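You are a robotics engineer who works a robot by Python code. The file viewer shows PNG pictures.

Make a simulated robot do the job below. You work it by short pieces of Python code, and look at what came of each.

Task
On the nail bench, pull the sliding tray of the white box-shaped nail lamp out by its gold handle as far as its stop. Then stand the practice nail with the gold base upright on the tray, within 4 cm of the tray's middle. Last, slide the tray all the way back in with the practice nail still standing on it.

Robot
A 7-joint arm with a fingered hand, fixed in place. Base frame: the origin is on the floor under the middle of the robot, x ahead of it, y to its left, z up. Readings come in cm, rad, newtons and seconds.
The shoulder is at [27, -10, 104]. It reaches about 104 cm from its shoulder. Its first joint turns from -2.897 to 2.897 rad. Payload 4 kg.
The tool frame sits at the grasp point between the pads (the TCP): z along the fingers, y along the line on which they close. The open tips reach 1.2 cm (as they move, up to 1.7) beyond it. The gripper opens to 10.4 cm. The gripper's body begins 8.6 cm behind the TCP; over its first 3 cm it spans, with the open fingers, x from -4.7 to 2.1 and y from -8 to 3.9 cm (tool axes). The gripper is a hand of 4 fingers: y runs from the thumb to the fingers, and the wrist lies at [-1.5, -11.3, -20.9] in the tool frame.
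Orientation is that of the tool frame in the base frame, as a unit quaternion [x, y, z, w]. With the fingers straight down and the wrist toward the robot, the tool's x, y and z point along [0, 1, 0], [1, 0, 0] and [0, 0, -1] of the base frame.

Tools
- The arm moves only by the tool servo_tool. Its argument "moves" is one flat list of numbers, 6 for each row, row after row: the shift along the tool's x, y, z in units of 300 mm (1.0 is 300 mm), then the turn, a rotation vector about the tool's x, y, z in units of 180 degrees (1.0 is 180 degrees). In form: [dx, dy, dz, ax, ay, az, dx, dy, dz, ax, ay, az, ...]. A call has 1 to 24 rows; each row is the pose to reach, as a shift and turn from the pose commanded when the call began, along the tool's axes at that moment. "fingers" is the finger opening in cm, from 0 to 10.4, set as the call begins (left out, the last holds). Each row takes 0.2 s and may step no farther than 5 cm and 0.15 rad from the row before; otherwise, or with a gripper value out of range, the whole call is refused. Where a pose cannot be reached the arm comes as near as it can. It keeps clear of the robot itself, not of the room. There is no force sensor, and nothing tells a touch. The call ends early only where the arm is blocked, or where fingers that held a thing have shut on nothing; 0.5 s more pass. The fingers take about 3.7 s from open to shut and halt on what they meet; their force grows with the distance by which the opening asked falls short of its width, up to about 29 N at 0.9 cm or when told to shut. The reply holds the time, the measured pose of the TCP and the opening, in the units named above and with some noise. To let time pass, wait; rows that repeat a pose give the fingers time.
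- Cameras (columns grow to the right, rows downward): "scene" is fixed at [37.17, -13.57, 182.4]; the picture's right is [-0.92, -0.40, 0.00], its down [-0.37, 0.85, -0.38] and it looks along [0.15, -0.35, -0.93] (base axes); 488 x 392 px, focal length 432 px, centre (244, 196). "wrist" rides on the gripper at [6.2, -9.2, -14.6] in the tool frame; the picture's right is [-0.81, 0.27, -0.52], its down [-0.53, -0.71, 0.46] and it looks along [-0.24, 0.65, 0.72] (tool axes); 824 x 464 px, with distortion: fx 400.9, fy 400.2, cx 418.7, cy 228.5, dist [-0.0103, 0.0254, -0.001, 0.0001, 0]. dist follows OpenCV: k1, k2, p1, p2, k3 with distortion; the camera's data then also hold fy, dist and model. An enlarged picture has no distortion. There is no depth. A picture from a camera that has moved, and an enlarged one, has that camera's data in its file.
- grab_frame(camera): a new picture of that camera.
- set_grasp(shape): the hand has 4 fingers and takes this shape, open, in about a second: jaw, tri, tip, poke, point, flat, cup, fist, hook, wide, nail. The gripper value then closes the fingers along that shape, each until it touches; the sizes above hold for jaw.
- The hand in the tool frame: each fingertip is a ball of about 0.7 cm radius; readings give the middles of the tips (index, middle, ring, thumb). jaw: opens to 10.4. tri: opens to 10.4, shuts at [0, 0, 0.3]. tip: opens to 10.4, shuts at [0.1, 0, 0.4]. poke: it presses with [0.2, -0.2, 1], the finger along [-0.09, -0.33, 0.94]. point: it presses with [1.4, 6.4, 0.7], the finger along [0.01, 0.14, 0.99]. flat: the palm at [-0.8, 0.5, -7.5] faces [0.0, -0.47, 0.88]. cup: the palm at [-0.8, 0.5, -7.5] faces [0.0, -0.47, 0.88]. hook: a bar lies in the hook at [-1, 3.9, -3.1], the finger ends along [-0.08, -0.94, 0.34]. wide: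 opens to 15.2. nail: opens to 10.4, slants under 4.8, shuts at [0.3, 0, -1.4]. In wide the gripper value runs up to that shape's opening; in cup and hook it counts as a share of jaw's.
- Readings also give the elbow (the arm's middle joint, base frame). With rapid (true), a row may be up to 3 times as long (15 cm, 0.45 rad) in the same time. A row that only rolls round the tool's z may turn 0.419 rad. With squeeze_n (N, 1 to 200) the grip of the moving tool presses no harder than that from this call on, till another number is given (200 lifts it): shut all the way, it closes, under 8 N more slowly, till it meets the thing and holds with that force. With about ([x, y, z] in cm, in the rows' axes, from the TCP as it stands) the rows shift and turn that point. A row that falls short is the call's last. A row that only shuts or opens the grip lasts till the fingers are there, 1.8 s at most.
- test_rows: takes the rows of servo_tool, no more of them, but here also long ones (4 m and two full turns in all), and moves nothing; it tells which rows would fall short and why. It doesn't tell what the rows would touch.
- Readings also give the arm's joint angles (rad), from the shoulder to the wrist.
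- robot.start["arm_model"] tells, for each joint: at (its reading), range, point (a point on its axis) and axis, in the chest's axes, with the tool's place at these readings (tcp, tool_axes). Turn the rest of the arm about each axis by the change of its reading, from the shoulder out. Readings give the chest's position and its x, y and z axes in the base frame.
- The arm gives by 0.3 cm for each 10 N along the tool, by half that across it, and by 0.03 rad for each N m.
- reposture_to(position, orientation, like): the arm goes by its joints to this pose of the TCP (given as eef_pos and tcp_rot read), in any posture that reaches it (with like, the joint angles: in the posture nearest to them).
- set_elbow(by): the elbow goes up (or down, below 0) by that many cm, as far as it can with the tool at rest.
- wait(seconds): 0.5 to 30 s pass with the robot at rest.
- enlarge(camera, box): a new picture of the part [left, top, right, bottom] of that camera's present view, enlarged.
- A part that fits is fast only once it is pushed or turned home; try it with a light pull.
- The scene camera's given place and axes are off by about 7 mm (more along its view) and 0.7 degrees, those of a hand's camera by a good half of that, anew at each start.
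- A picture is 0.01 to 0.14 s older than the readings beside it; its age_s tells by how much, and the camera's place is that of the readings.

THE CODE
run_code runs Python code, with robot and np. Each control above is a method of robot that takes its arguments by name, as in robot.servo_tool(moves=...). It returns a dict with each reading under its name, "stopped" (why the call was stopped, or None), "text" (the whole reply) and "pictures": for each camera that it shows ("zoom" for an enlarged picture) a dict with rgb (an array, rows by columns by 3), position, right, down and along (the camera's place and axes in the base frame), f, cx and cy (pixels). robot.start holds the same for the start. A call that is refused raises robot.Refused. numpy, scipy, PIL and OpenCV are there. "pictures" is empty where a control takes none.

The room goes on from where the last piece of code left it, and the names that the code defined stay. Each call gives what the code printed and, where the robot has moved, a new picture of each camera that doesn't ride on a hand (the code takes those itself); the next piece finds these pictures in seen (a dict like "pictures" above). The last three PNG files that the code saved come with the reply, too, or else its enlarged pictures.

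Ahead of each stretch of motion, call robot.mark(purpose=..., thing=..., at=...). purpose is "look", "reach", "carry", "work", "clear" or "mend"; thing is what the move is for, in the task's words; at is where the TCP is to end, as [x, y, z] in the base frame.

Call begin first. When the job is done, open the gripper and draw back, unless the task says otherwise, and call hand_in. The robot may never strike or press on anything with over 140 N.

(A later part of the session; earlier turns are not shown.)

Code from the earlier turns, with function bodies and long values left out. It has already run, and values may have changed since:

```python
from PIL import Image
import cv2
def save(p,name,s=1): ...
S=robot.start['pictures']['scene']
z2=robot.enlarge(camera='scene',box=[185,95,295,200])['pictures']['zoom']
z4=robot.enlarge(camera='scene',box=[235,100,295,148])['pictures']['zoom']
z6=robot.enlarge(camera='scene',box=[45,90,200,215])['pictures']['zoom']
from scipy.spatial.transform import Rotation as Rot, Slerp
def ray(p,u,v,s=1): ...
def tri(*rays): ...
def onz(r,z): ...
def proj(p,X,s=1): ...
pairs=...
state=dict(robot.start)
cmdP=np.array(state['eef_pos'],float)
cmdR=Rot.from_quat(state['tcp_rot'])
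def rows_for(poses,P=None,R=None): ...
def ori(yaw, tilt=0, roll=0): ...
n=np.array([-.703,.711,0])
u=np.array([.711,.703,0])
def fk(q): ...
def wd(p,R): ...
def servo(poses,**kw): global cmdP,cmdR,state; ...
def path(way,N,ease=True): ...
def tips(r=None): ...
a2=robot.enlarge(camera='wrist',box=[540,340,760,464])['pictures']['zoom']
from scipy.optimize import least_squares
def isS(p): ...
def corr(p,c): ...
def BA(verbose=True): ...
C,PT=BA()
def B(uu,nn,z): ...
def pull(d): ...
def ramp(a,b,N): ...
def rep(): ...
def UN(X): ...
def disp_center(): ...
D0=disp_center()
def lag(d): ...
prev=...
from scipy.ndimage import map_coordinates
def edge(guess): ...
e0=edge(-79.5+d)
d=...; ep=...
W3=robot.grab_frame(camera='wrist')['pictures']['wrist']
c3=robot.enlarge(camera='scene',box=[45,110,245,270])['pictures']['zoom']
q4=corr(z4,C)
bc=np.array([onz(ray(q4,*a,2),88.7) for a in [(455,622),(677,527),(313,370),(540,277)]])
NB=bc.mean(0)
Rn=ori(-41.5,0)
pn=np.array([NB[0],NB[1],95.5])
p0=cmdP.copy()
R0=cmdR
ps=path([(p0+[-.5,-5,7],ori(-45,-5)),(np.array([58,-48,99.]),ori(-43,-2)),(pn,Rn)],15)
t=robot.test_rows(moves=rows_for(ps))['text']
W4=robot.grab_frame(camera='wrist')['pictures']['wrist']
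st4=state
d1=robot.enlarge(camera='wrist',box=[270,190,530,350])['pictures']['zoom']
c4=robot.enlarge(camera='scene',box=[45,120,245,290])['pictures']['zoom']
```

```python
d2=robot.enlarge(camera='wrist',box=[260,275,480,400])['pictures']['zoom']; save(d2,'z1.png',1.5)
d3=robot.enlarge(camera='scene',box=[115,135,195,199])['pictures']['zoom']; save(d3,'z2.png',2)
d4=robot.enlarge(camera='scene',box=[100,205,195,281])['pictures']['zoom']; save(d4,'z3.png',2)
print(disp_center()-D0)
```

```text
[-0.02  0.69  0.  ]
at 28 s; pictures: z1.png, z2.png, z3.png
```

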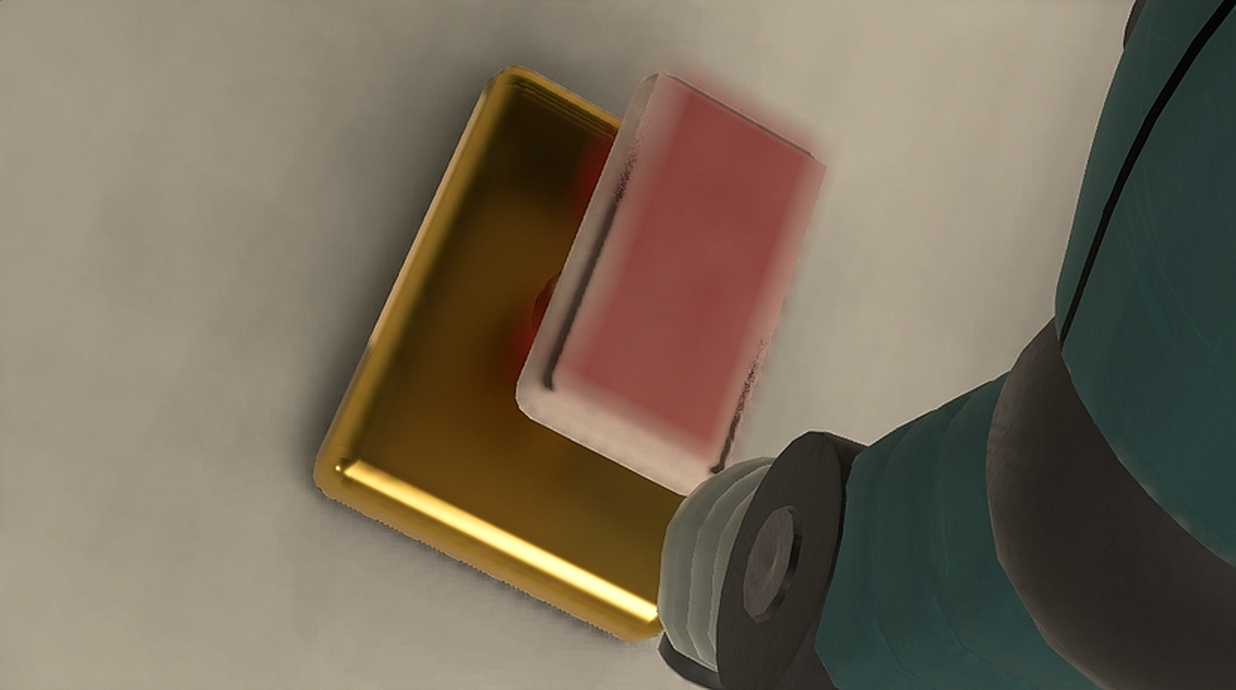

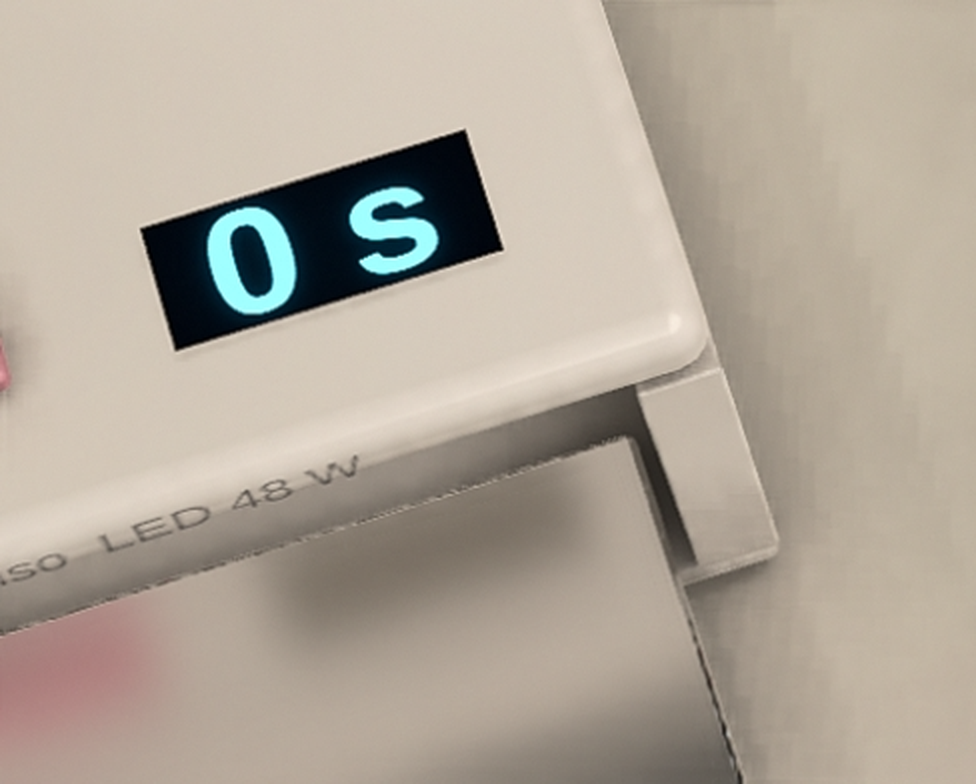

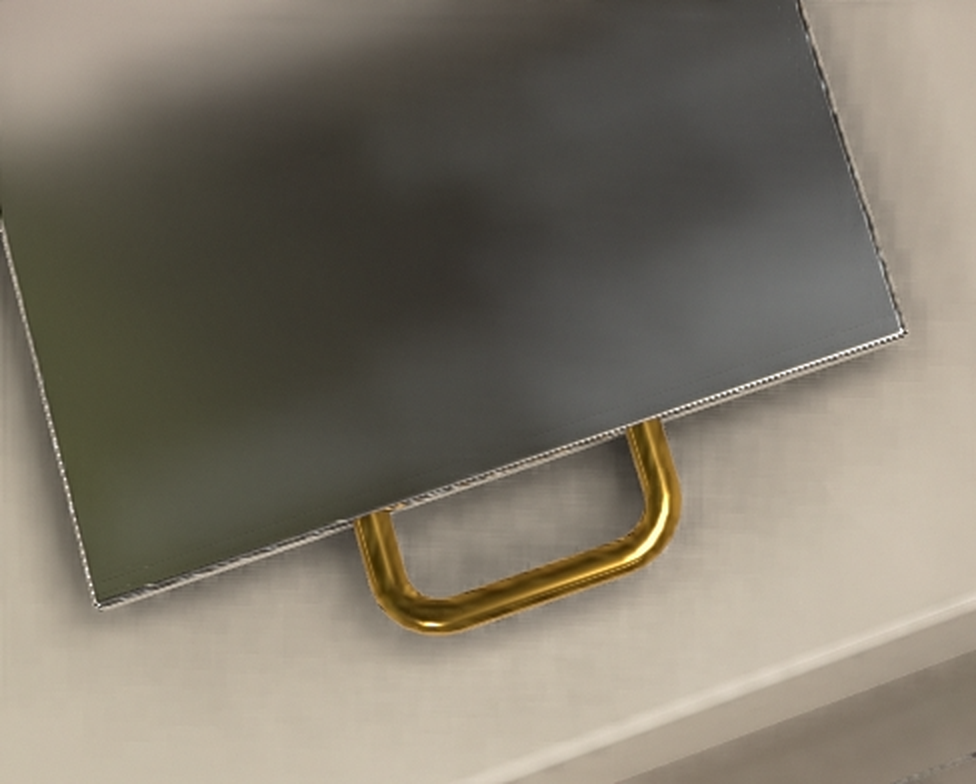

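```python
for k,a in {'baseR':(777,551),'wallRtop':(721,370),'wallRtopin':(641,394),'wallRbotin':(697,560),'dispFL':(176,350),'dispFR':(503,249)}.items():
    print(k,UN(onz(ray(corr(d3,C),*a,2),PT[k][2]))-UN(onz(ray(corr(z6,C),*pairs[k][0],2.5),PT[k][2])))
print([UN(onz(ray(corr(d4,C),*a,2),89.7)) for a in [(97,606),(904,333),(540,590)]],UN(onz(ray(corr(d3,C),631,436,2),89.7)))
def sil(r_,c,yaw,h,rad):
    o,dv=r_;Rz=Rot.from_euler('z',yaw,degrees=True).inv()
    o=Rz.apply(o-c);dv=Rz.apply(dv);t=-o@dv+np.linspace(-4,4,801)
    q=np.abs(o+t[:,None]*dv)-(np.array(h)-rad)
    return (np.linalg.norm(np.maximum(q,0),axis=1)+np.minimum(q.max(1),0)-rad).min()
SIL=[('gb',z4,2,[(316,390),(380,505),(443,620),(470,627),(570,583),(668,541),(674,508),(640,449),(545,284),(325,360),(395,330)]),
('gt',z4,2,[(390,303),(437,392),(486,480),(510,488),(560,467),(612,445),(617,422),(570,338),(520,250),(497,241),(400,284)]),
('gb',d2,1.5,[(490,85),(405,263),(317,460),(330,498),(470,567),(615,637),(530,69),(615,117)]),
('gt',d2,1.5,[(641,85),(582,225),(518,385),(528,417),(600,453),(675,492),(824,172),(785,300),(735,455),(675,76),(808,153)]),
('gb',a2,1.5,[(750,437),(775,502),(800,567),(865,601),(930,631),(966,620),(953,582)]),
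('cb',a2,1.5,[(149,420),(160,550),(173,685),(195,401),(280,450),(360,496)]),
('ct',a2,1.5,[(356,430),(373,550),(393,685),(390,417),(440,446),(482,472),(494,495),(512,590),(529,680)]),
('cb',z2,1,[(125,290),(135,318),(146,346),(152,351),(178,342),(203,334),(205,326),(184,271),(128,283)]),
('ct',z2,1,[(139,275),(156,317),(163,321),(185,314),(188,308),(172,266),(166,262),(144,269)])]
def rs(x):
    gx,gy,gyaw,cx,cy,cyaw,zb,Lb,Wb,Tb,Lt,Wt,Tt,H,rb,rt=x;out=[(rb-.2)/.1*.03,(rt-.2)/.1*.03]
    for k,p,s,pts in SIL:
        xy,yaw=((gx,gy),gyaw) if k[0]=='g' else ((cx,cy),cyaw)
        c,h,rad=(np.r_[xy,zb+Tb/2],(Lb/2,Wb/2,Tb/2),rb) if k[1]=='b' else (np.r_[xy,zb+H],(Lt/2,Wt/2,Tt/2),rt)
        q=corr(p,C);out+=[sil(ray(q,*a,s),c,yaw,h,rad) for a in pts]
    return out
sol=least_squares(rs,[55.1,-66.95,-41.5,59.9,-50,-48,88.3,5,3.8,.7,3.8,2.1,.6,2.9,.2,.2],diff_step=1e-4);print(sol.x,np.std(sol.fun))
NX=sol.x
```

```text
baseR [-0.01  0.63  0.  ]
wallRtop [0.03 0.9  0.  ]
wallRtopin [-0.01  0.93  0.  ]
wallRbotin [-0.01  0.69  0.  ]
dispFL [0.02 0.63 0.  ]
dispFR [-0.02  0.76 -0.  ]
[array([ 36.68, -66.06,  89.7 ]), array([ 18.91, -65.76,  89.7 ]), array([ 27.84, -63.09,  89.7 ])] [ 18.58 -83.1   89.7 ]
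[ 55.26 -67.24 -41.1   59.95 -49.98 -46.52  87.97   4.83   3.87   0.65   3.66   2.08   0.45   2.88  -0.17  -0.16] 0.06187363096810805
at 28 s; pictures: none, as the robot has not moved
```

```python
def rs2(x):
    return rs(np.r_[x,0.25,0.2])
x0=np.array([55.1,-66.95,-41.5,59.9,-50,-48,88.3,5,3.8,.7,3.8,2.1,.6,2.9])
sol=least_squares(lambda dx:rs2(x0+dx-1),np.ones(14),diff_step=1e-3);NX=x0+sol.x-1;print(NX,np.std(sol.fun));print(np.round(sol.fun,2))
# gold nail placed from the near wrist view alone, sizes fixed
def rs3(dx):
    out=[]
    for k,p,s,pts in SIL[2:4]:
        xy=NX[:2]+dx[:2]-1;zb=NX[6]+dx[2]-1
        c,h,rad=(np.r_[xy,zb+NX[9]/2],NX[7:10]/2,.25) if k[1]=='b' else (np.r_[xy,zb+NX[13]],NX[10:13]/2,.2)
        q=corr(p,C);out+=[sil(ray(q,*a,s),c,NX[2]+dx[3]-1,h,rad) for a in pts]
    return out
s3=least_squares(rs3,np.ones(4),diff_step=1e-3);print(s3.x-1,np.std(s3.fun))
print(proj(corr(d1,C),tips(st4)[0],1.5),'seen (783,247)')
```

```text
[ 55.26 -67.25 -40.64  59.95 -49.99 -45.66  87.86   4.96   3.92   0.82   3.71   2.12   0.65   2.97] 0.07886466026780402
[ 0.01  0.    0.04  0.05  0.07  0.13  0.1   0.08 -0.02 -0.03 -0.03 -0.12 -0.11  0.02  0.06  0.08  0.16  0.15  0.15  0.02 -0.05 -0.04 -0.12 -0.15
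  0.04 -0.01 -0.05 -0.13 -0.13 -0.15  0.16  0.16  0.04 -0.04 -0.06 -0.12 -0.13 -0.13  0.12  0.09  0.11  0.13  0.13  0.03 -0.01  0.06  0.09  0.06
  0.01 -0.06 -0.07 -0.06 -0.07  0.02  0.02  0.03 -0.06 -0.04 -0.02 -0.02 -0.01 -0.02 -0.01 -0.02 -0.04  0.05  0.08  0.05 -0.06 -0.08 -0.05 -0.04
 -0.01 -0.05  0.   -0.06 -0.02  0.   -0.02 -0.   -0.07 -0.05]
[ 0.05 -0.03  0.21  0.43] 0.015375814305209281
[780.51 262.88] seen (783,247)
at 28 s; pictures: none, as the robot has not moved
```

```python
Rn=ori(-40.5,0); gn=np.array([55.45,-67.25,91.15])
r=servo(path([(gn,Rn)],6));rep();print(tips()[[0,3]]);st5=state
e1=robot.enlarge(camera='wrist',box=[280,215,540,420])['pictures']['zoom']
def draw_box(im,p,c,yaw,h,s):
    Rz=Rot.from_euler('z',yaw,degrees=True);q=corr(p,C)
    P=np.array([proj(q,c+Rz.apply([a*h[0],b*h[1],0]),s) for a,b in [(1,1),(1,-1),(-1,-1),(-1,1)]])
    cv2.polylines(im,[P.round().astype(np.int32)],True,(0,255,0),1)
im=np.array(Image.fromarray(e1['rgb']).resize((int(e1['rgb'].shape[1]*1.5),int(e1['rgb'].shape[0]*1.5)),Image.LANCZOS))
draw_box(im,e1,np.array([55.31,-67.28,91.04]),-40.2,NX[10:12]/2,1.5);draw_box(im,e1,np.array([55.31,-67.28,88.48]),-40.2,NX[7:9]/2,1.5)
for X in tips()[[0,3]]: cv2.circle(im,tuple(proj(corr(e1,C),X,1.5).astype(int).tolist()),4,(255,0,0),-1)
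Image.fromarray(im).save('z1.png')
e2=robot.enlarge(camera='scene',box=[225,85,305,149])['pictures']['zoom']; save(e2,'z2.png',2)
print([proj(corr(e2,C),X,2) for X in tips()[[0,3]]])
```

```text
t 29.3 stopped None pos [ 55.3  -67.44  91.27] err [-0.15 -0.19  0.12] roterr(deg) [ 0.2  -0.16  0.32] open 5.53
[-0.05, 3.45, 0.44] [-0.07, -3.58, 0.31] [array([ -7.87, -90.27,  90.82]), array([ -8.44, -83.26,  90.97])] [1.925, 0.827, 1.018, 1.845, 1.97, -0.361, -2.695]
[[ 57.88 -69.73  90.82]
 [ 52.54 -65.15  90.97]]
[array([427.34, 308.66]), array([583.78, 577.38])]
at 29 s; pictures: scene, z1.png, z2.png
```

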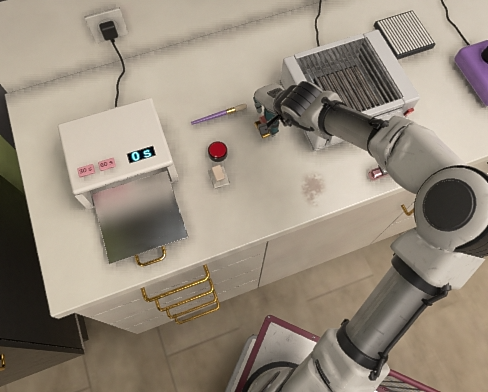

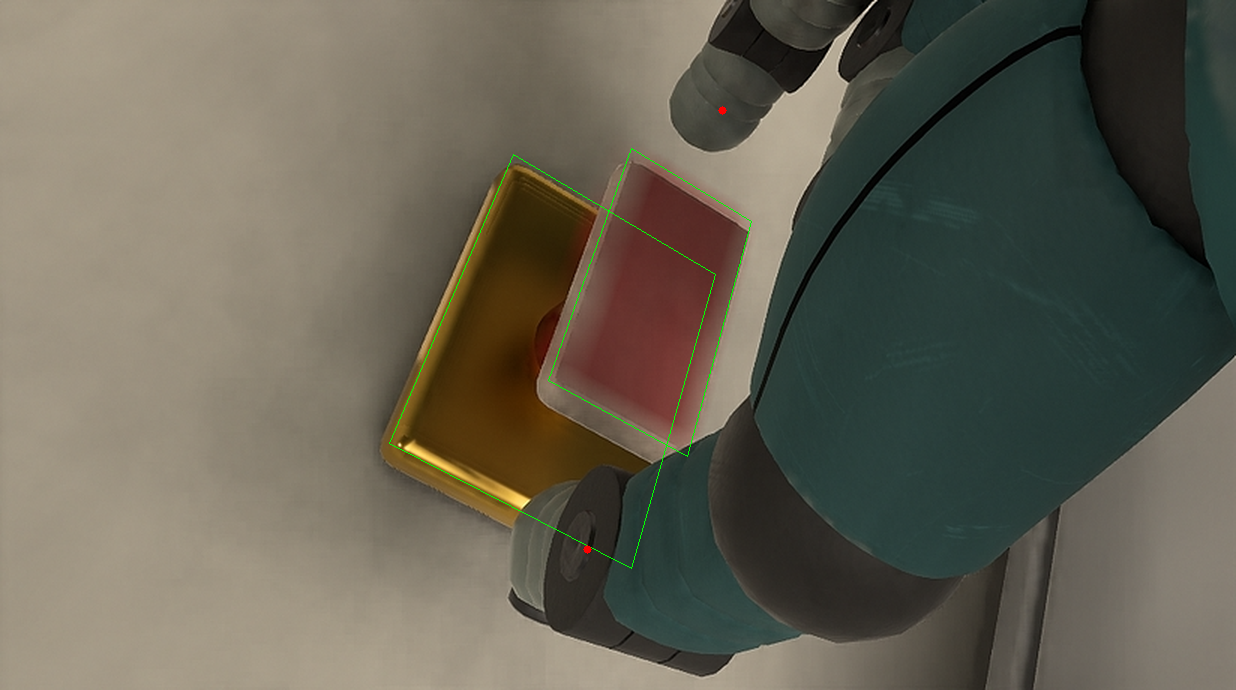

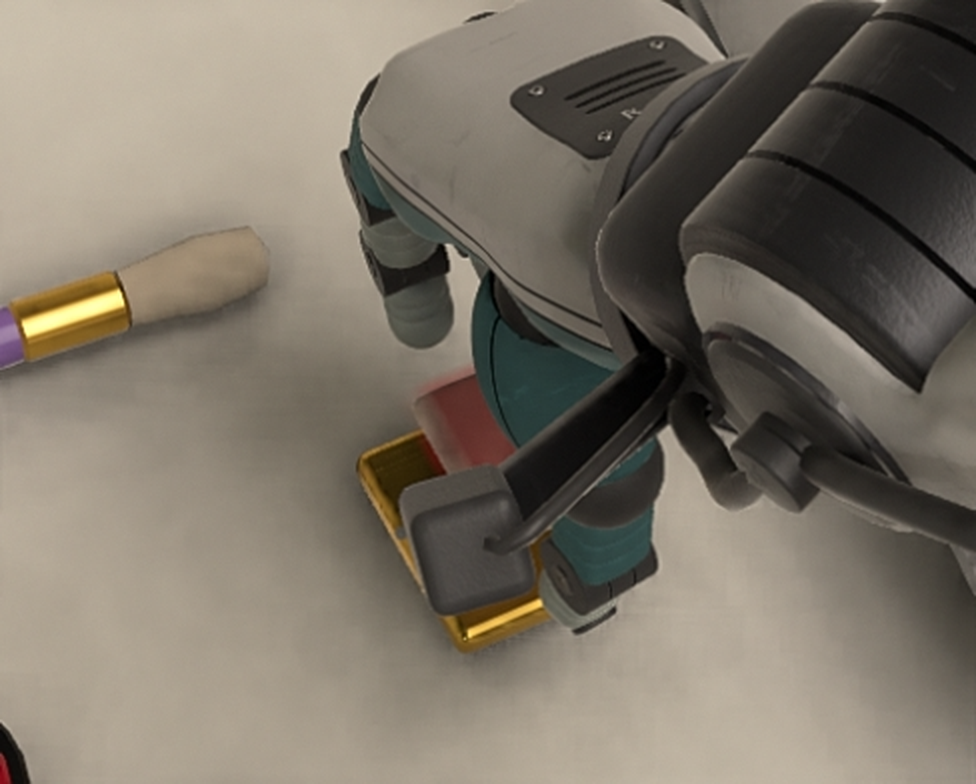

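```python
r=servo([(gn,Rn)],fingers=0,squeeze_n=6);rep();print(tips()[[0,3]]);st6=state
def overlay(name,c=None):
    e=robot.enlarge(camera='wrist',box=[280,215,540,420])['pictures']['zoom']
    im=np.array(Image.fromarray(e['rgb']).resize((int(e['rgb'].shape[1]*1.5),int(e['rgb'].shape[0]*1.5)),Image.LANCZOS))
    draw_box(im,e1,np.array([55.31,-67.28,91.04]),-40.2,NX[10:12]/2,1.5);draw_box(im,e1,np.array([55.31,-67.28,88.48]),-40.2,NX[7:9]/2,1.5)
    Image.fromarray(im).save(name);return e
e3=overlay('z1.png')
```

```text
t 31.0 stopped None pos [ 55.32 -67.43  91.28] err [-0.13 -0.18  0.13] roterr(deg) [ 0.2  -0.16  0.32] open 3.33
[-0.05, 2.3, 0.38] [-0.01, -2.46, 0.27] [array([ -7.94, -89.13,  90.89]), array([ -8.27, -84.38,  91.02])] [1.925, 0.827, 1.018, 1.845, 1.969, -0.361, -2.695]
[[ 57.03 -68.97  90.89]
 [ 53.45 -65.83  91.02]]
at 31 s; pictures: scene, z1.png
```

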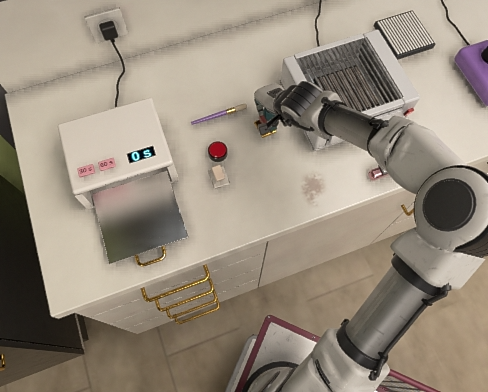

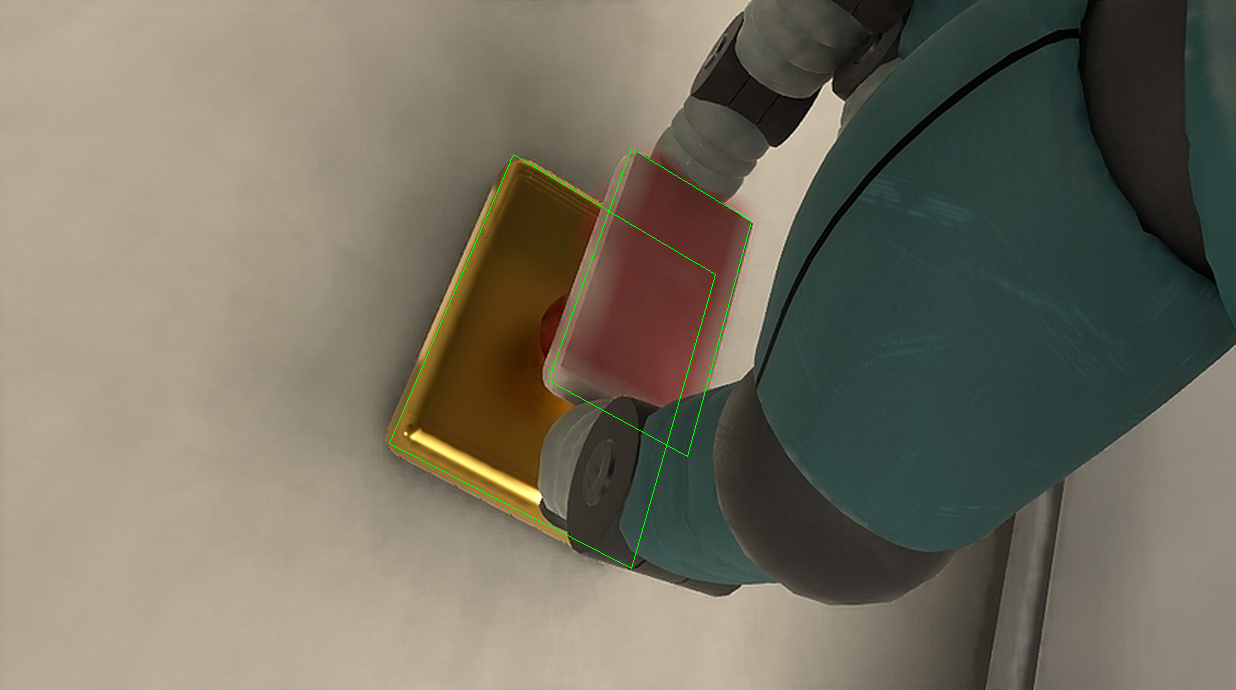

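```python
place=B(27.7,-73.5,92.7);Rp=ori(-45.5,0)
robot.mark(purpose='carry',thing='practice nail with the gold base, onto the tray',at=[float(x) for x in place])
r=servo([(gn+[0,0,z],Rn) for z in (.4,1.2,2.4)]);rep()
e4=overlay('z1.png')
if r['opening']>3 and not r['stopped']:
    ps=path([(B(-6.5,-84.5,97.5),ori(-41,0)),(B(4,-76.5,98.5),ori(-43,0)),(B(16,-73.2,97.8),ori(-45,0)),(place+[0,0,1.7],Rp)],18)
    t=robot.test_rows(moves=rows_for(ps))['text'];print(t)
    if t.startswith('every'):
        r=servo(ps);rep()
st7=state
e5=overlay('z1.png')
W5=robot.grab_frame(camera='wrist')['pictures']['wrist']; save(W5,'w.png',1.5)
c5=robot.enlarge(camera='scene',box=[65,140,225,276])['pictures']['zoom']; save(c5,'z2.png',2)
```

```text
t 32.1 stopped None pos [ 55.36 -67.31  93.56] err [-0.09 -0.06  0.01] roterr(deg) [ 0.2  -0.16  0.32] open 3.33
[-0.05, 2.3, 0.38] [-0.01, -2.46, 0.27] [array([ -7.83, -89.07,  93.17]), array([ -8.16, -84.32,  93.3 ])] [1.96, 0.819, 1.084, 1.834, 2.016, -0.415, -2.737]
every row is in reach
fingertips at the last pose, as now bent (base frame): [[72.9, -34.5, 94.1], [70.5, -33.2, 100.4], [69.2, -34.3, 101.0], [69.5, -31.1, 94.2]]
t 36.0 stopped None pos [ 71.34 -32.92  94.36] err [-0.03 -0.13 -0.04] roterr(deg) [-0.04  0.11 -0.17] open 3.32
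[-0.05, 2.3, 0.38] [-0.01, -2.46, 0.27] [array([ 27.53, -75.86,  93.98]), array([ 27.57, -71.1 ,  94.09])] [1.11, 0.319, 0.78, 2.302, 1.487, -0.44, -1.26]
at 36 s; pictures: scene, z1.png, w.png, z2.png
```

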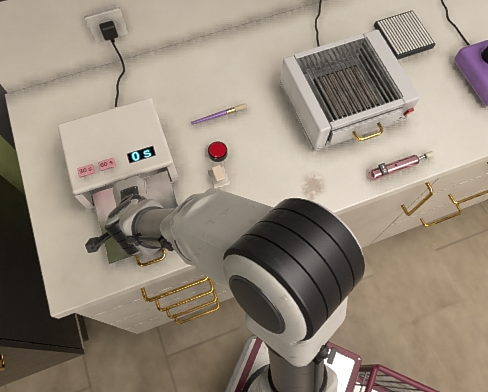

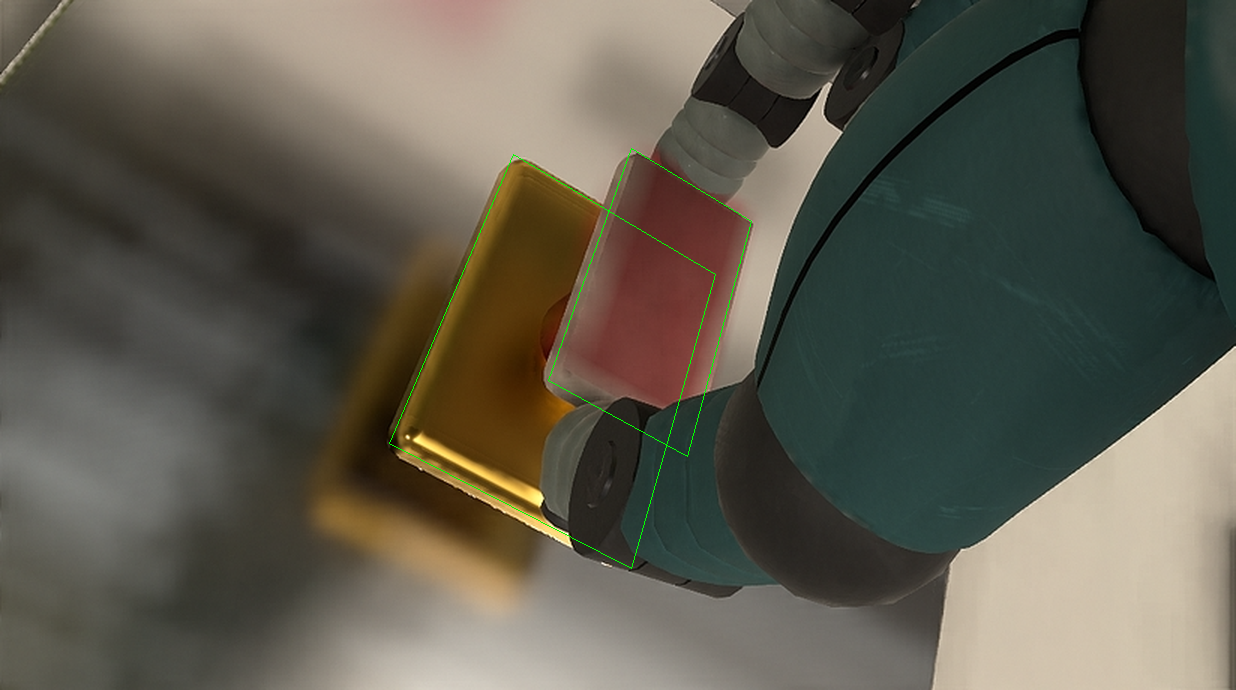

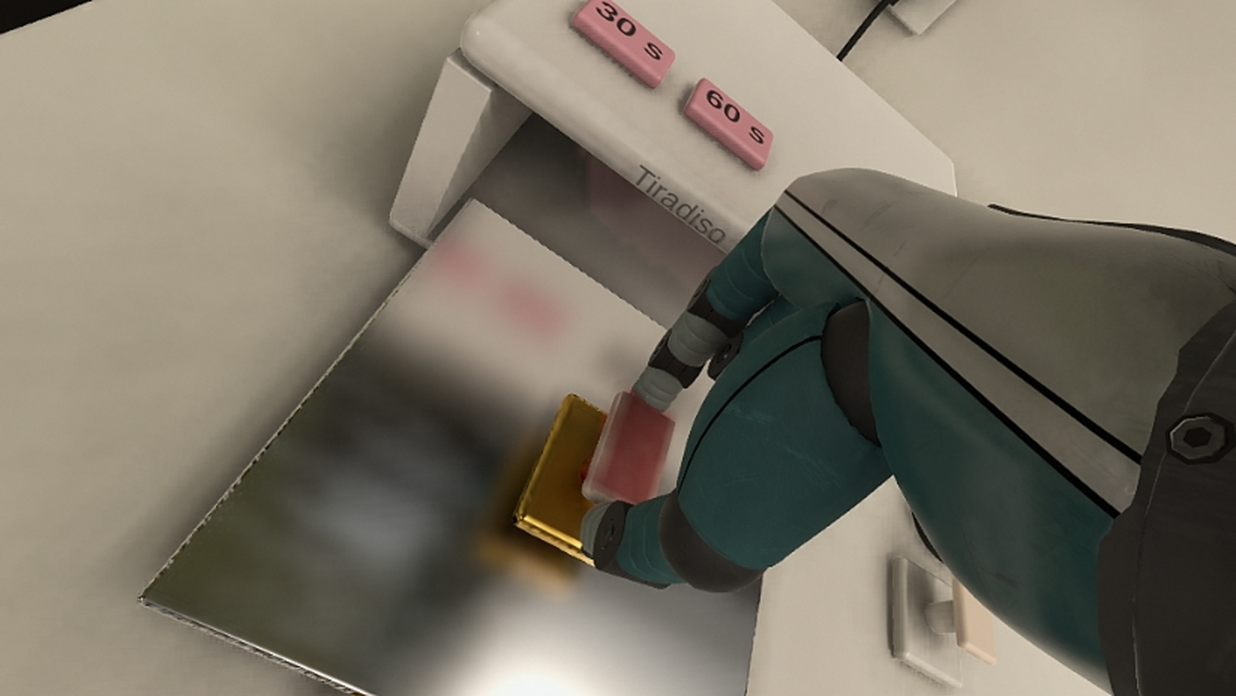

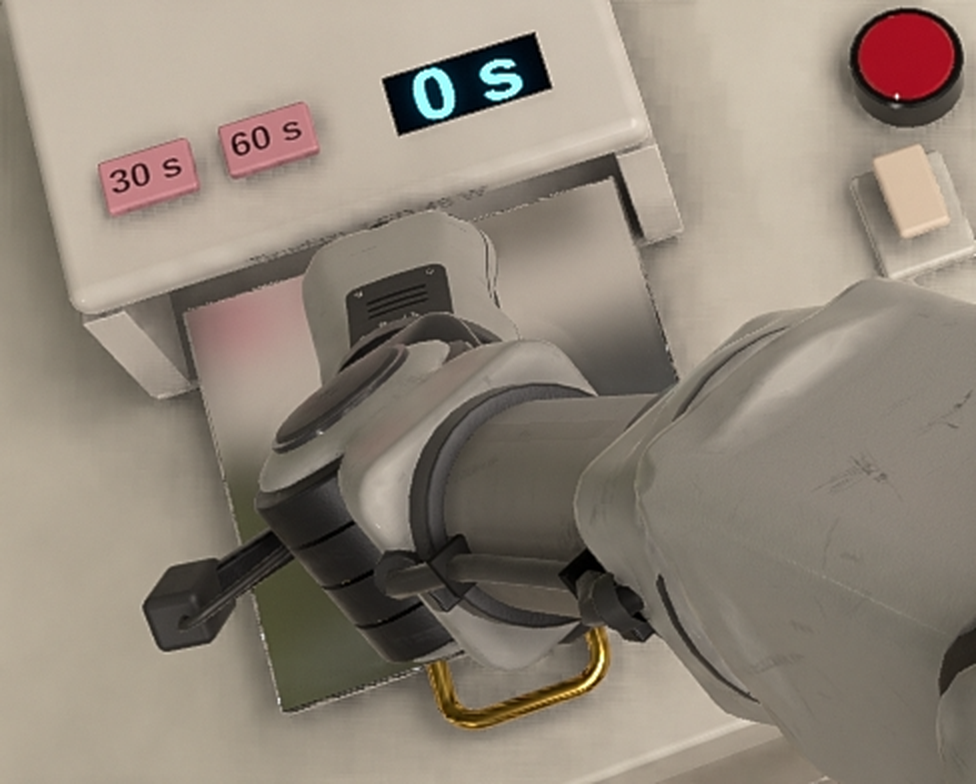

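```python
q=corr(W5,C)
for z in (89.2,89.5,89.8):
    A,Bq,Cq,Dq=[onz(ray(q,*a,1.5),z) for a in [(141,599),(472,198),(762,575),(747,690)]]
    e=(Bq-A)/np.linalg.norm(Bq-A)
    print(z,UN(A),UN(Bq),'len',np.linalg.norm(A-Bq),'wid',np.linalg.norm(np.cross(Cq-A,e)),np.linalg.norm(np.cross(Dq-A,e)))
print(tri(ray(q,141,599,1.5),ray(corr(d4,C),97,606,2)),tri(ray(q,472,198,1.5),ray(corr(c5,C),185,311,2)))
zb=st7['eef_pos'][2]-(91.28-88.07)
X=onz(ray(corr(e5,C),395,456,1.5),zb+.12);print(zb,X)
for zt in (89.2,89.5,89.8,90.1): print(zt,proj(corr(e5,C),[X[0],X[1],2*zt-(zb+.7)],1.5),'seen (312,526)')
```

```text
89.2 [ 36.66 -66.1   89.2 ] [ 36.47 -83.85  89.2 ] len 17.755227103144772 wid 18.22083242021727 18.30413030229352
89.5 [ 36.62 -66.07  89.5 ] [ 36.43 -83.55  89.5 ] len 17.484364808688284 wid 17.942867151309336 18.024894294614874
89.8 [ 36.58 -66.04  89.8 ] [ 36.39 -83.25  89.8 ] len 17.21350251423179 wid 17.664901882401395 17.74565828693624
(array([ 72.48, -21.22,  89.8 ]), [0.04, 0.04]) (array([ 84.63, -33.8 ,  89.52]), [0.01, 0.01])
91.14999999999999 [ 70.88 -29.99  91.27]
89.2 [286.51 525.17] seen (312,526)
89.5 [298.35 517.62] seen (312,526)
89.8 [310.68 509.75] seen (312,526)
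90.1 [323.54 501.55] seen (312,526)
at 36 s; pictures: none, as the robot has not moved
```

```python
place=B(27.7,-73.7,92.68)
r=servo(path([(place,Rp)],5));rep();st8=state
e6=overlay('z1.png')
W6=robot.grab_frame(camera='wrist')['pictures']['wrist']; save(W6,'w.png',1.5)
print(disp_center()-D0)
```

```text
t 37.2 stopped None pos [ 71.38 -33.04  92.88] err [-0.13 -0.11  0.2 ] roterr(deg) [ 0.    0.   -0.17] open 3.33
[-0.05, 2.3, 0.38] [0.04, -2.65, 0.3] [array([ 27.47, -75.97,  92.5 ]), array([ 27.56, -71.02,  92.58])] [1.115, 0.368, 0.792, 2.307, 1.395, -0.473, -1.18]
[-0.02  0.69  0.  ]
at 37 s; pictures: scene, z1.png, w.png
```

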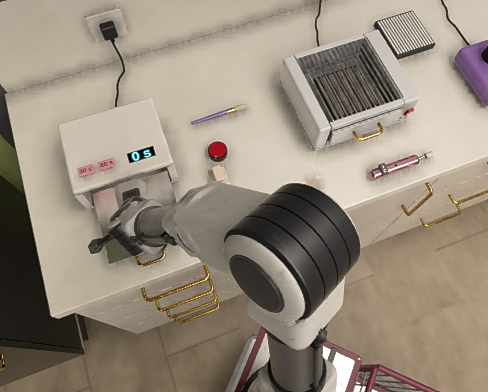

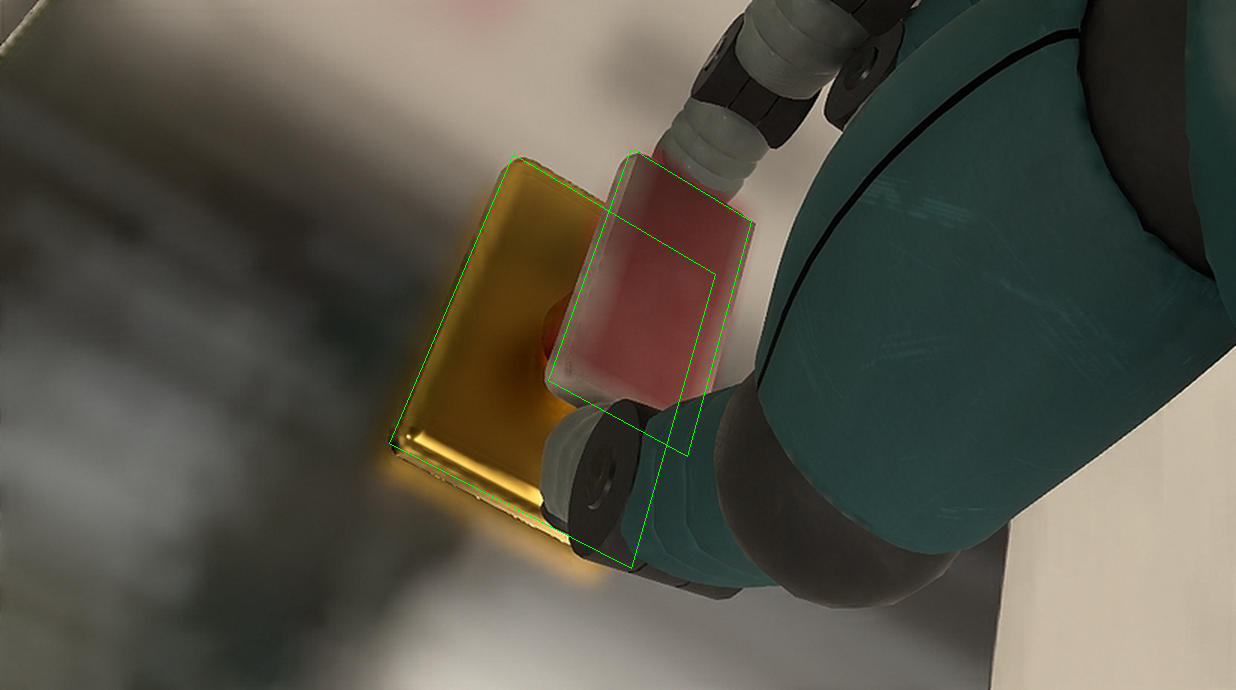

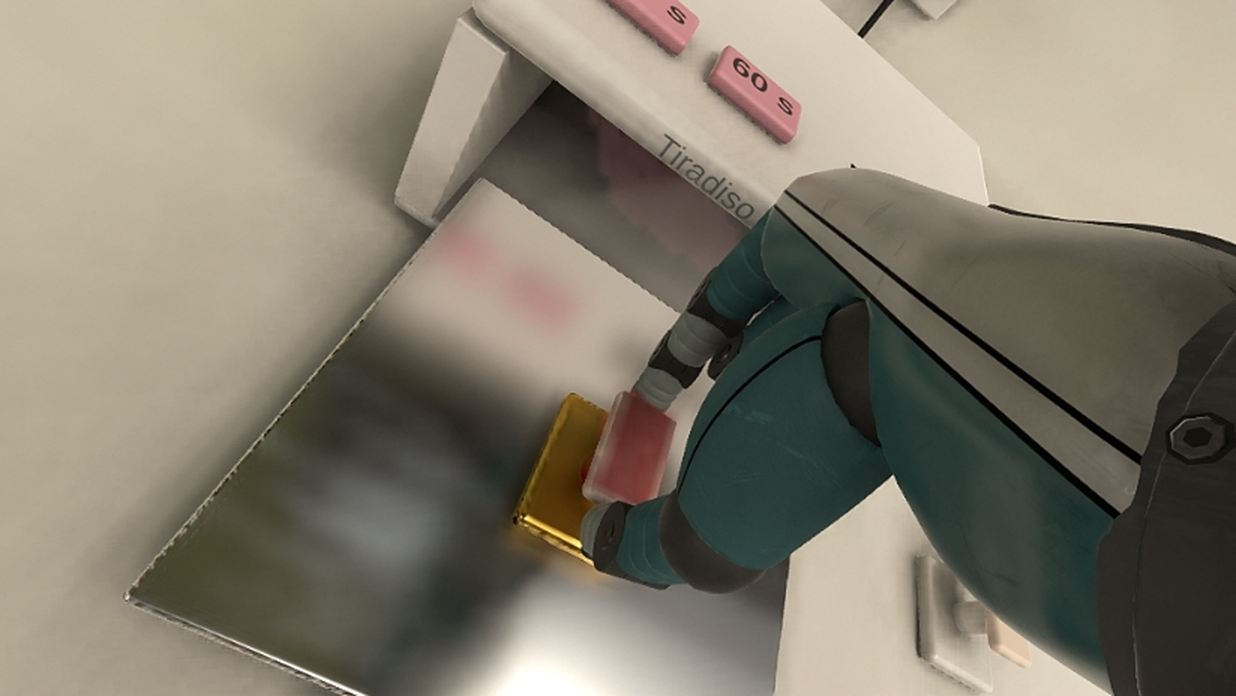

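```python
n2=n+0.017*u;n2/=np.linalg.norm(n2)
gp2=B(27.9,-63.12,89.45)
def push(d):
    R=ori(-46.2,-5.5+15.5*d/13); return (gp2-n2*d-R.apply([0,0,.35]),R)
robot.mark(purpose='clear',thing='practice nail with the gold base',at=[float(x) for x in place+[0,0,2.6]])
pl=place-[0,0,.1]
r=servo([(pl,Rp),(pl,Rp)],fingers=4.9);rep()
e7=overlay('z1.png')
assert r['opening']>4.4
r=servo([(pl+[0,0,z],Rp) for z in (.5,1.5,2.7)]);rep()
robot.mark(purpose='reach',thing='gold handle of the tray',at=[float(x) for x in push(0)[0]])
h0,Rh=push(0)
ps=path([(B(27.8,-69,95.6),ori(-46,-3.5)),(h0-n*.8+[0,0,4],Rh),(h0+[0,0,1.5],Rh)],10)
t=robot.test_rows(moves=rows_for(ps+[push(x) for x in (0,3,6,9,12,13.5)]))['text'];print(t)
if t.startswith('every'):
    r=servo(ps,fingers=1.85);rep()
st9=state
f1=robot.enlarge(camera='wrist',box=[230,150,550,370])['pictures']['zoom']; save(f1,'z2.png',1.5)
W7=robot.grab_frame(camera='wrist')['pictures']['wrist']; save(W7,'w.png',1.5)
```

```text
t 38.4 stopped None pos [ 71.47 -33.05  92.79] err [-0.04 -0.12  0.21] roterr(deg) [ 0.    0.   -0.17] open 4.95
[0.03, 3.23, 0.37] [-0.06, -3.37, 0.21] [array([ 27.61, -76.97,  92.42]), array([ 27.52, -70.37,  92.58])] [1.114, 0.37, 0.792, 2.309, 1.386, -0.475, -1.171]
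t 39.4 stopped None pos [ 71.55 -33.07  95.42] err [ 0.04 -0.14  0.14] roterr(deg) [ 0.    0.   -0.17] open 4.95
[0.03, 3.23, 0.37] [-0.06, -3.37, 0.21] [array([ 27.65, -77.04,  95.05]), array([ 27.56, -70.44,  95.21])] [1.124, 0.302, 0.794, 2.285, 1.562, -0.429, -1.335]
every row is in reach
fingertips at the last pose, as now bent (base frame): [[75.6, -37.4, 90.1], [72.0, -34.7, 94.4], [70.4, -35.6, 95.3], [71.2, -32.8, 89.0]]
t 41.8 stopped None pos [ 64.18 -25.31  91.41] err [-0.05 -0.02  0.11] roterr(deg) [-0.24  0.15  0.17] open 1.78
[-0.04, 1.66, 0.46] [-0.04, -1.74, 0.32] [array([ 27.77, -64.72,  90.8 ]), array([ 27.83, -61.35,  91.25])] [1.098, 0.227, 0.853, 2.522, 1.466, -0.429, -1.061]
at 42 s; pictures: scene, z1.png, z2.png, w.png
```

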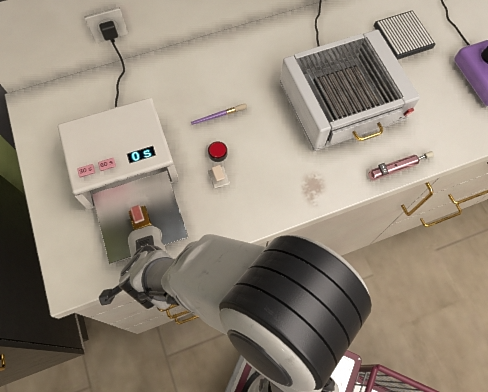

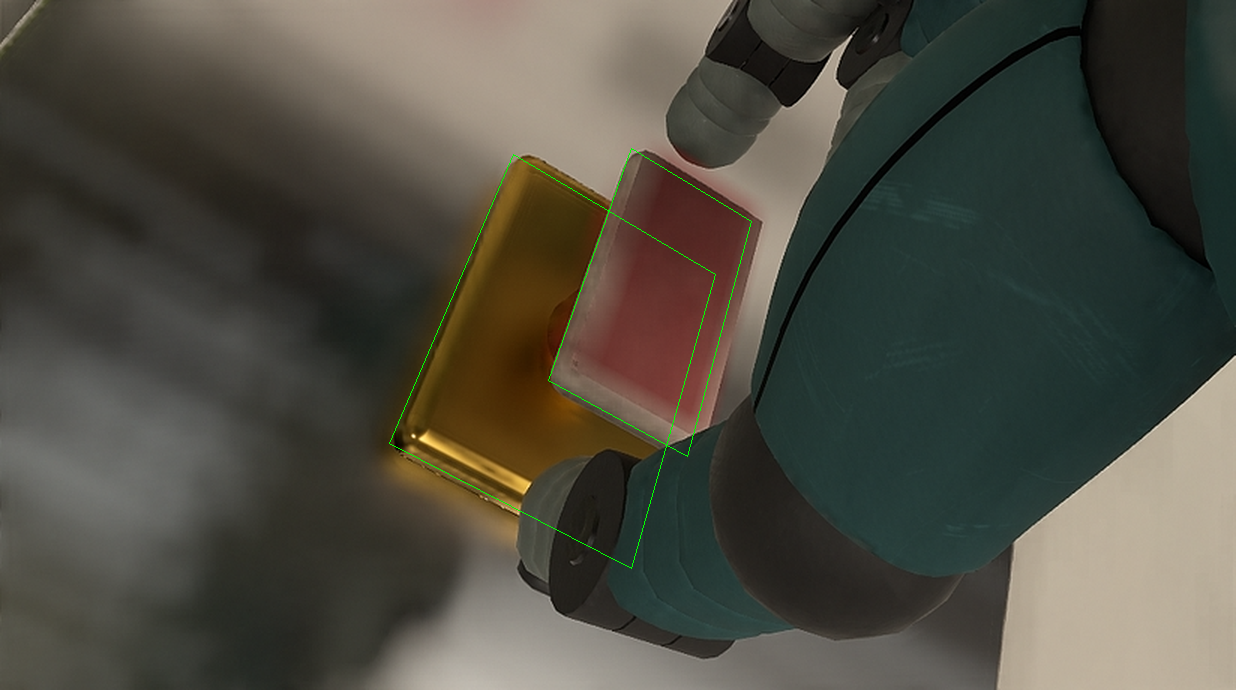

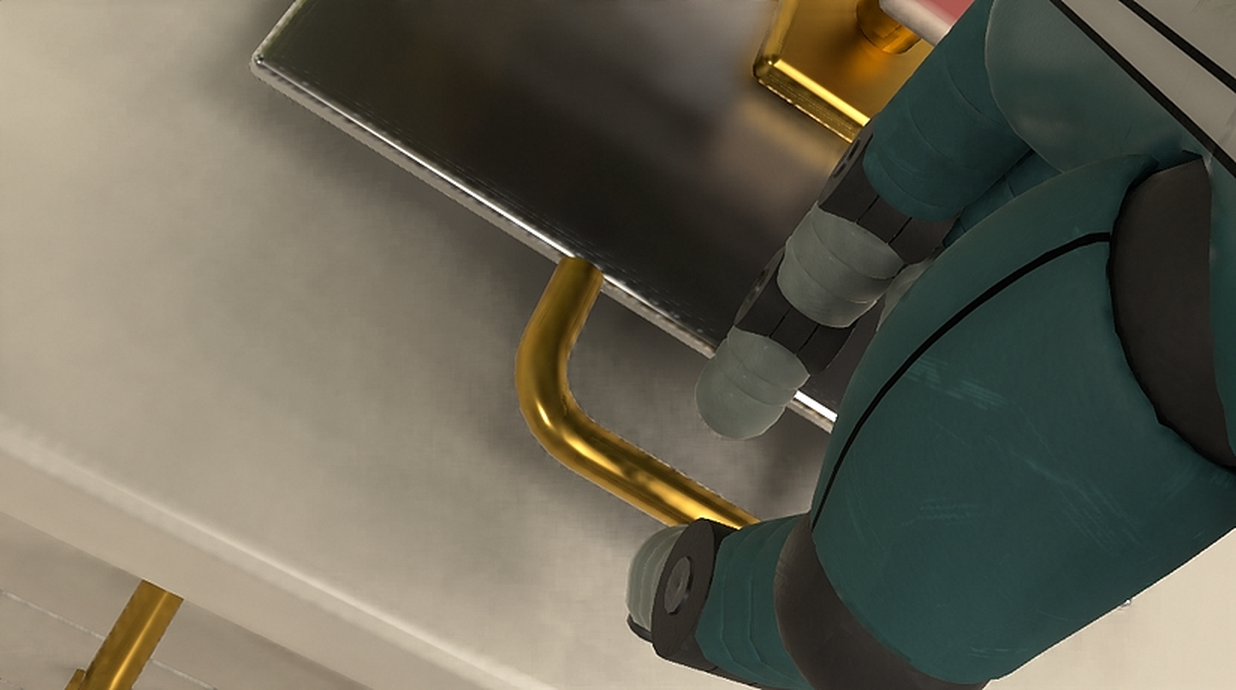

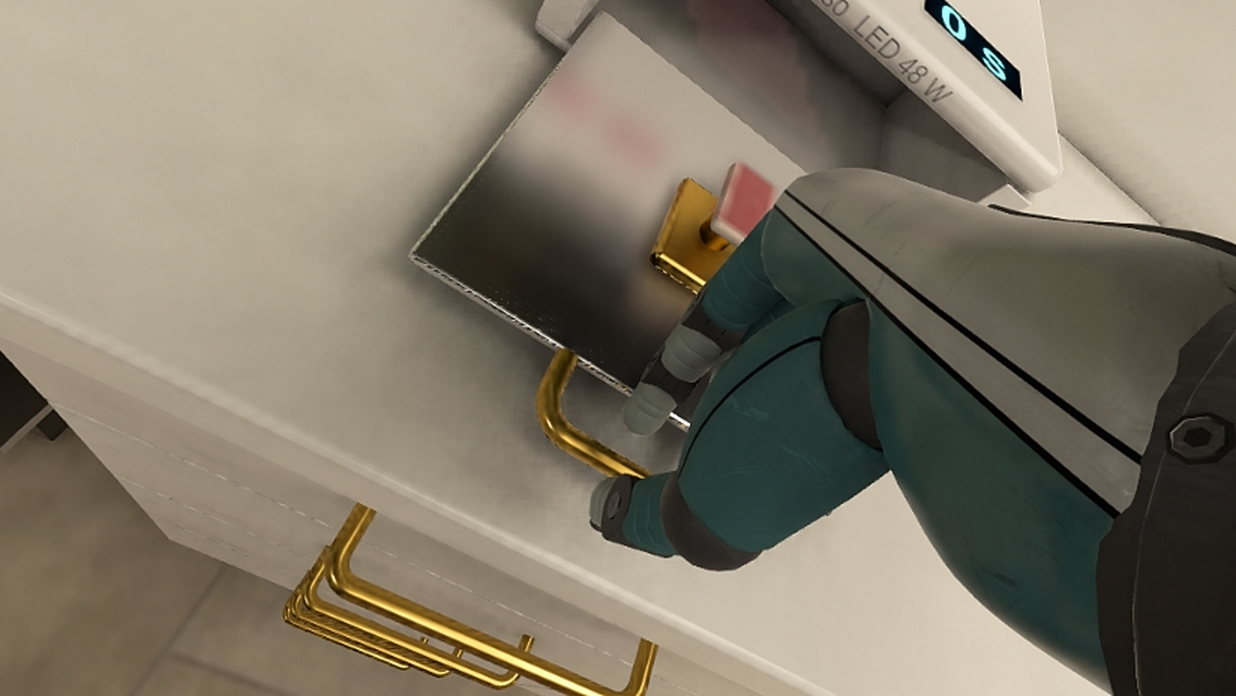

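```python
Xb=UN(onz(ray(corr(f1,C),660,490,1.5),89.66));print('bar',Xb,'leg',UN(onz(ray(corr(f1,C),581,268,1.5),89.66)))
assert abs(Xb[1]+63.1)<.35
r=servo(path([push(0)],3));rep()
r=servo([push(0)],fingers=0,squeeze_n=12);rep()
f2=robot.enlarge(camera='wrist',box=[230,100,550,370])['pictures']['zoom']; save(f2,'z2.png',1.5)
D1=disp_center();print(D1-D0)
```

```text
bar [ 28.18 -63.29  89.66] leg [ 30.81 -66.03  89.66]
t 42.7 stopped None pos [ 64.34 -25.32  89.96] err [ 0.11 -0.03  0.16] roterr(deg) [-0.2   0.03  0.07] open 1.78
[-0.04, 1.66, 0.46] [-0.04, -1.74, 0.32] [array([ 27.88, -64.84,  89.35]), array([ 27.93, -61.47,  89.8 ])] [1.08, 0.281, 0.846, 2.532, 1.367, -0.473, -0.965]
t 44.2 stopped None pos [ 64.26 -25.28  90.03] err [0.03 0.01 0.23] roterr(deg) [-0.2   0.03  0.07] open 0.24
[0.39, 0.84, 0.56] [0.14, -0.8, 0.15] [array([ 28.29, -63.94,  89.39]), array([ 28.07, -62.34,  89.95])] [1.079, 0.283, 0.846, 2.531, 1.367, -0.475, -0.963]
[0.05 0.78 0.  ]
at 44 s; pictures: scene, z2.png
```

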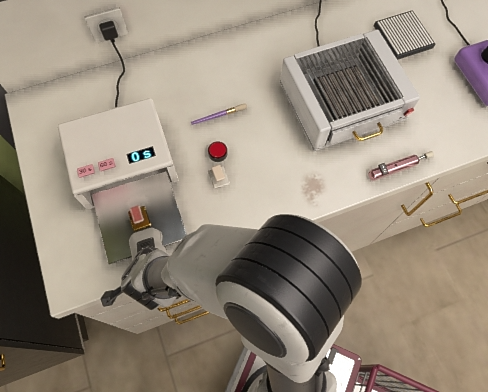

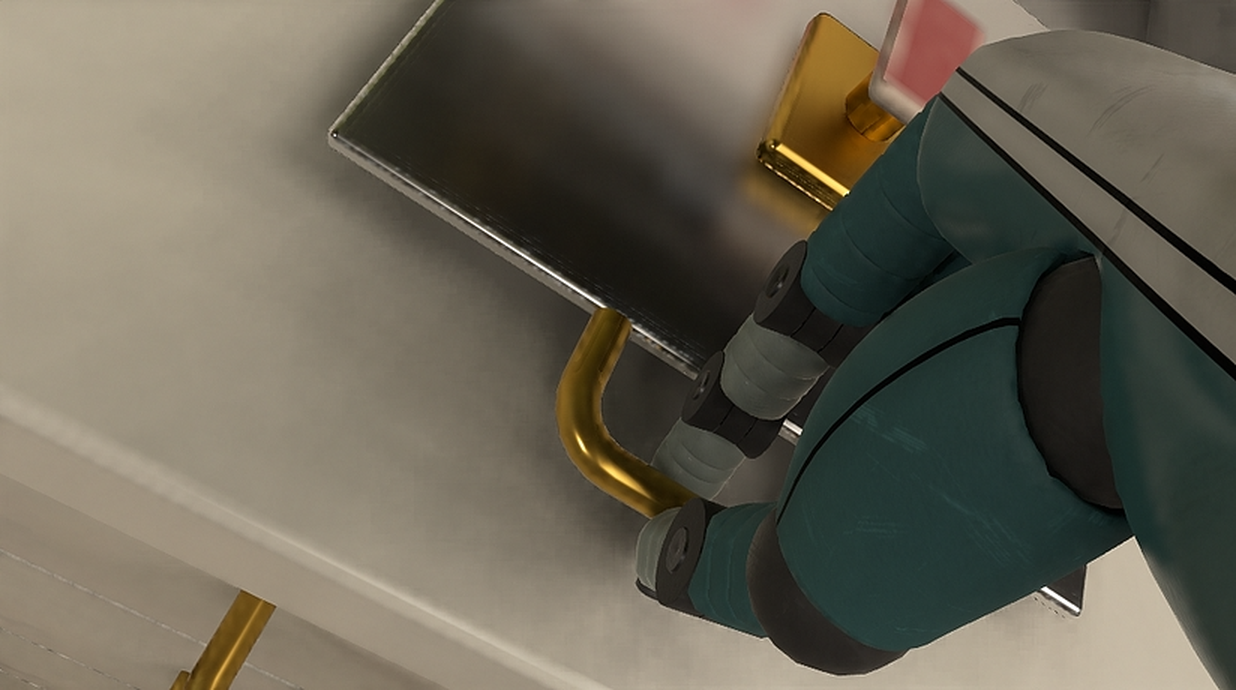

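```python
robot.mark(purpose='work',thing='sliding tray, back into the nail lamp',at=[float(x) for x in push(13.1)[0]])
r=servo([push(x) for x in ramp(0,12.9,20)]);rep()
print('lamp',disp_center()-D0)
W8=robot.grab_frame(camera='wrist')['pictures']['wrist']; save(W8,'w.png',1.5)
g1=robot.enlarge(camera='wrist',box=[230,110,490,300])['pictures']['zoom']; save(g1,'z1.png',1.5)
g2=robot.enlarge(camera='scene',box=[45,90,200,215])['pictures']['zoom']; save(g2,'z2.png',2.5)
```

```text
t 48.6 stopped None pos [ 72.98 -34.5   89.92] err [-0.1   0.05  0.13] roterr(deg) [ 0.15 -0.09  0.08] open 0.13
[0.13, 0.81, 0.51] [0.02, -0.87, 0.2] [array([ 27.75, -76.72,  89.55]), array([ 27.67, -75.01,  89.58])] [1.075, 0.501, 0.782, 2.365, 0.935, -0.719, -0.757]
lamp [-0.15  0.69  0.  ]
at 49 s; pictures: scene, w.png, z1.png, z2.png
```

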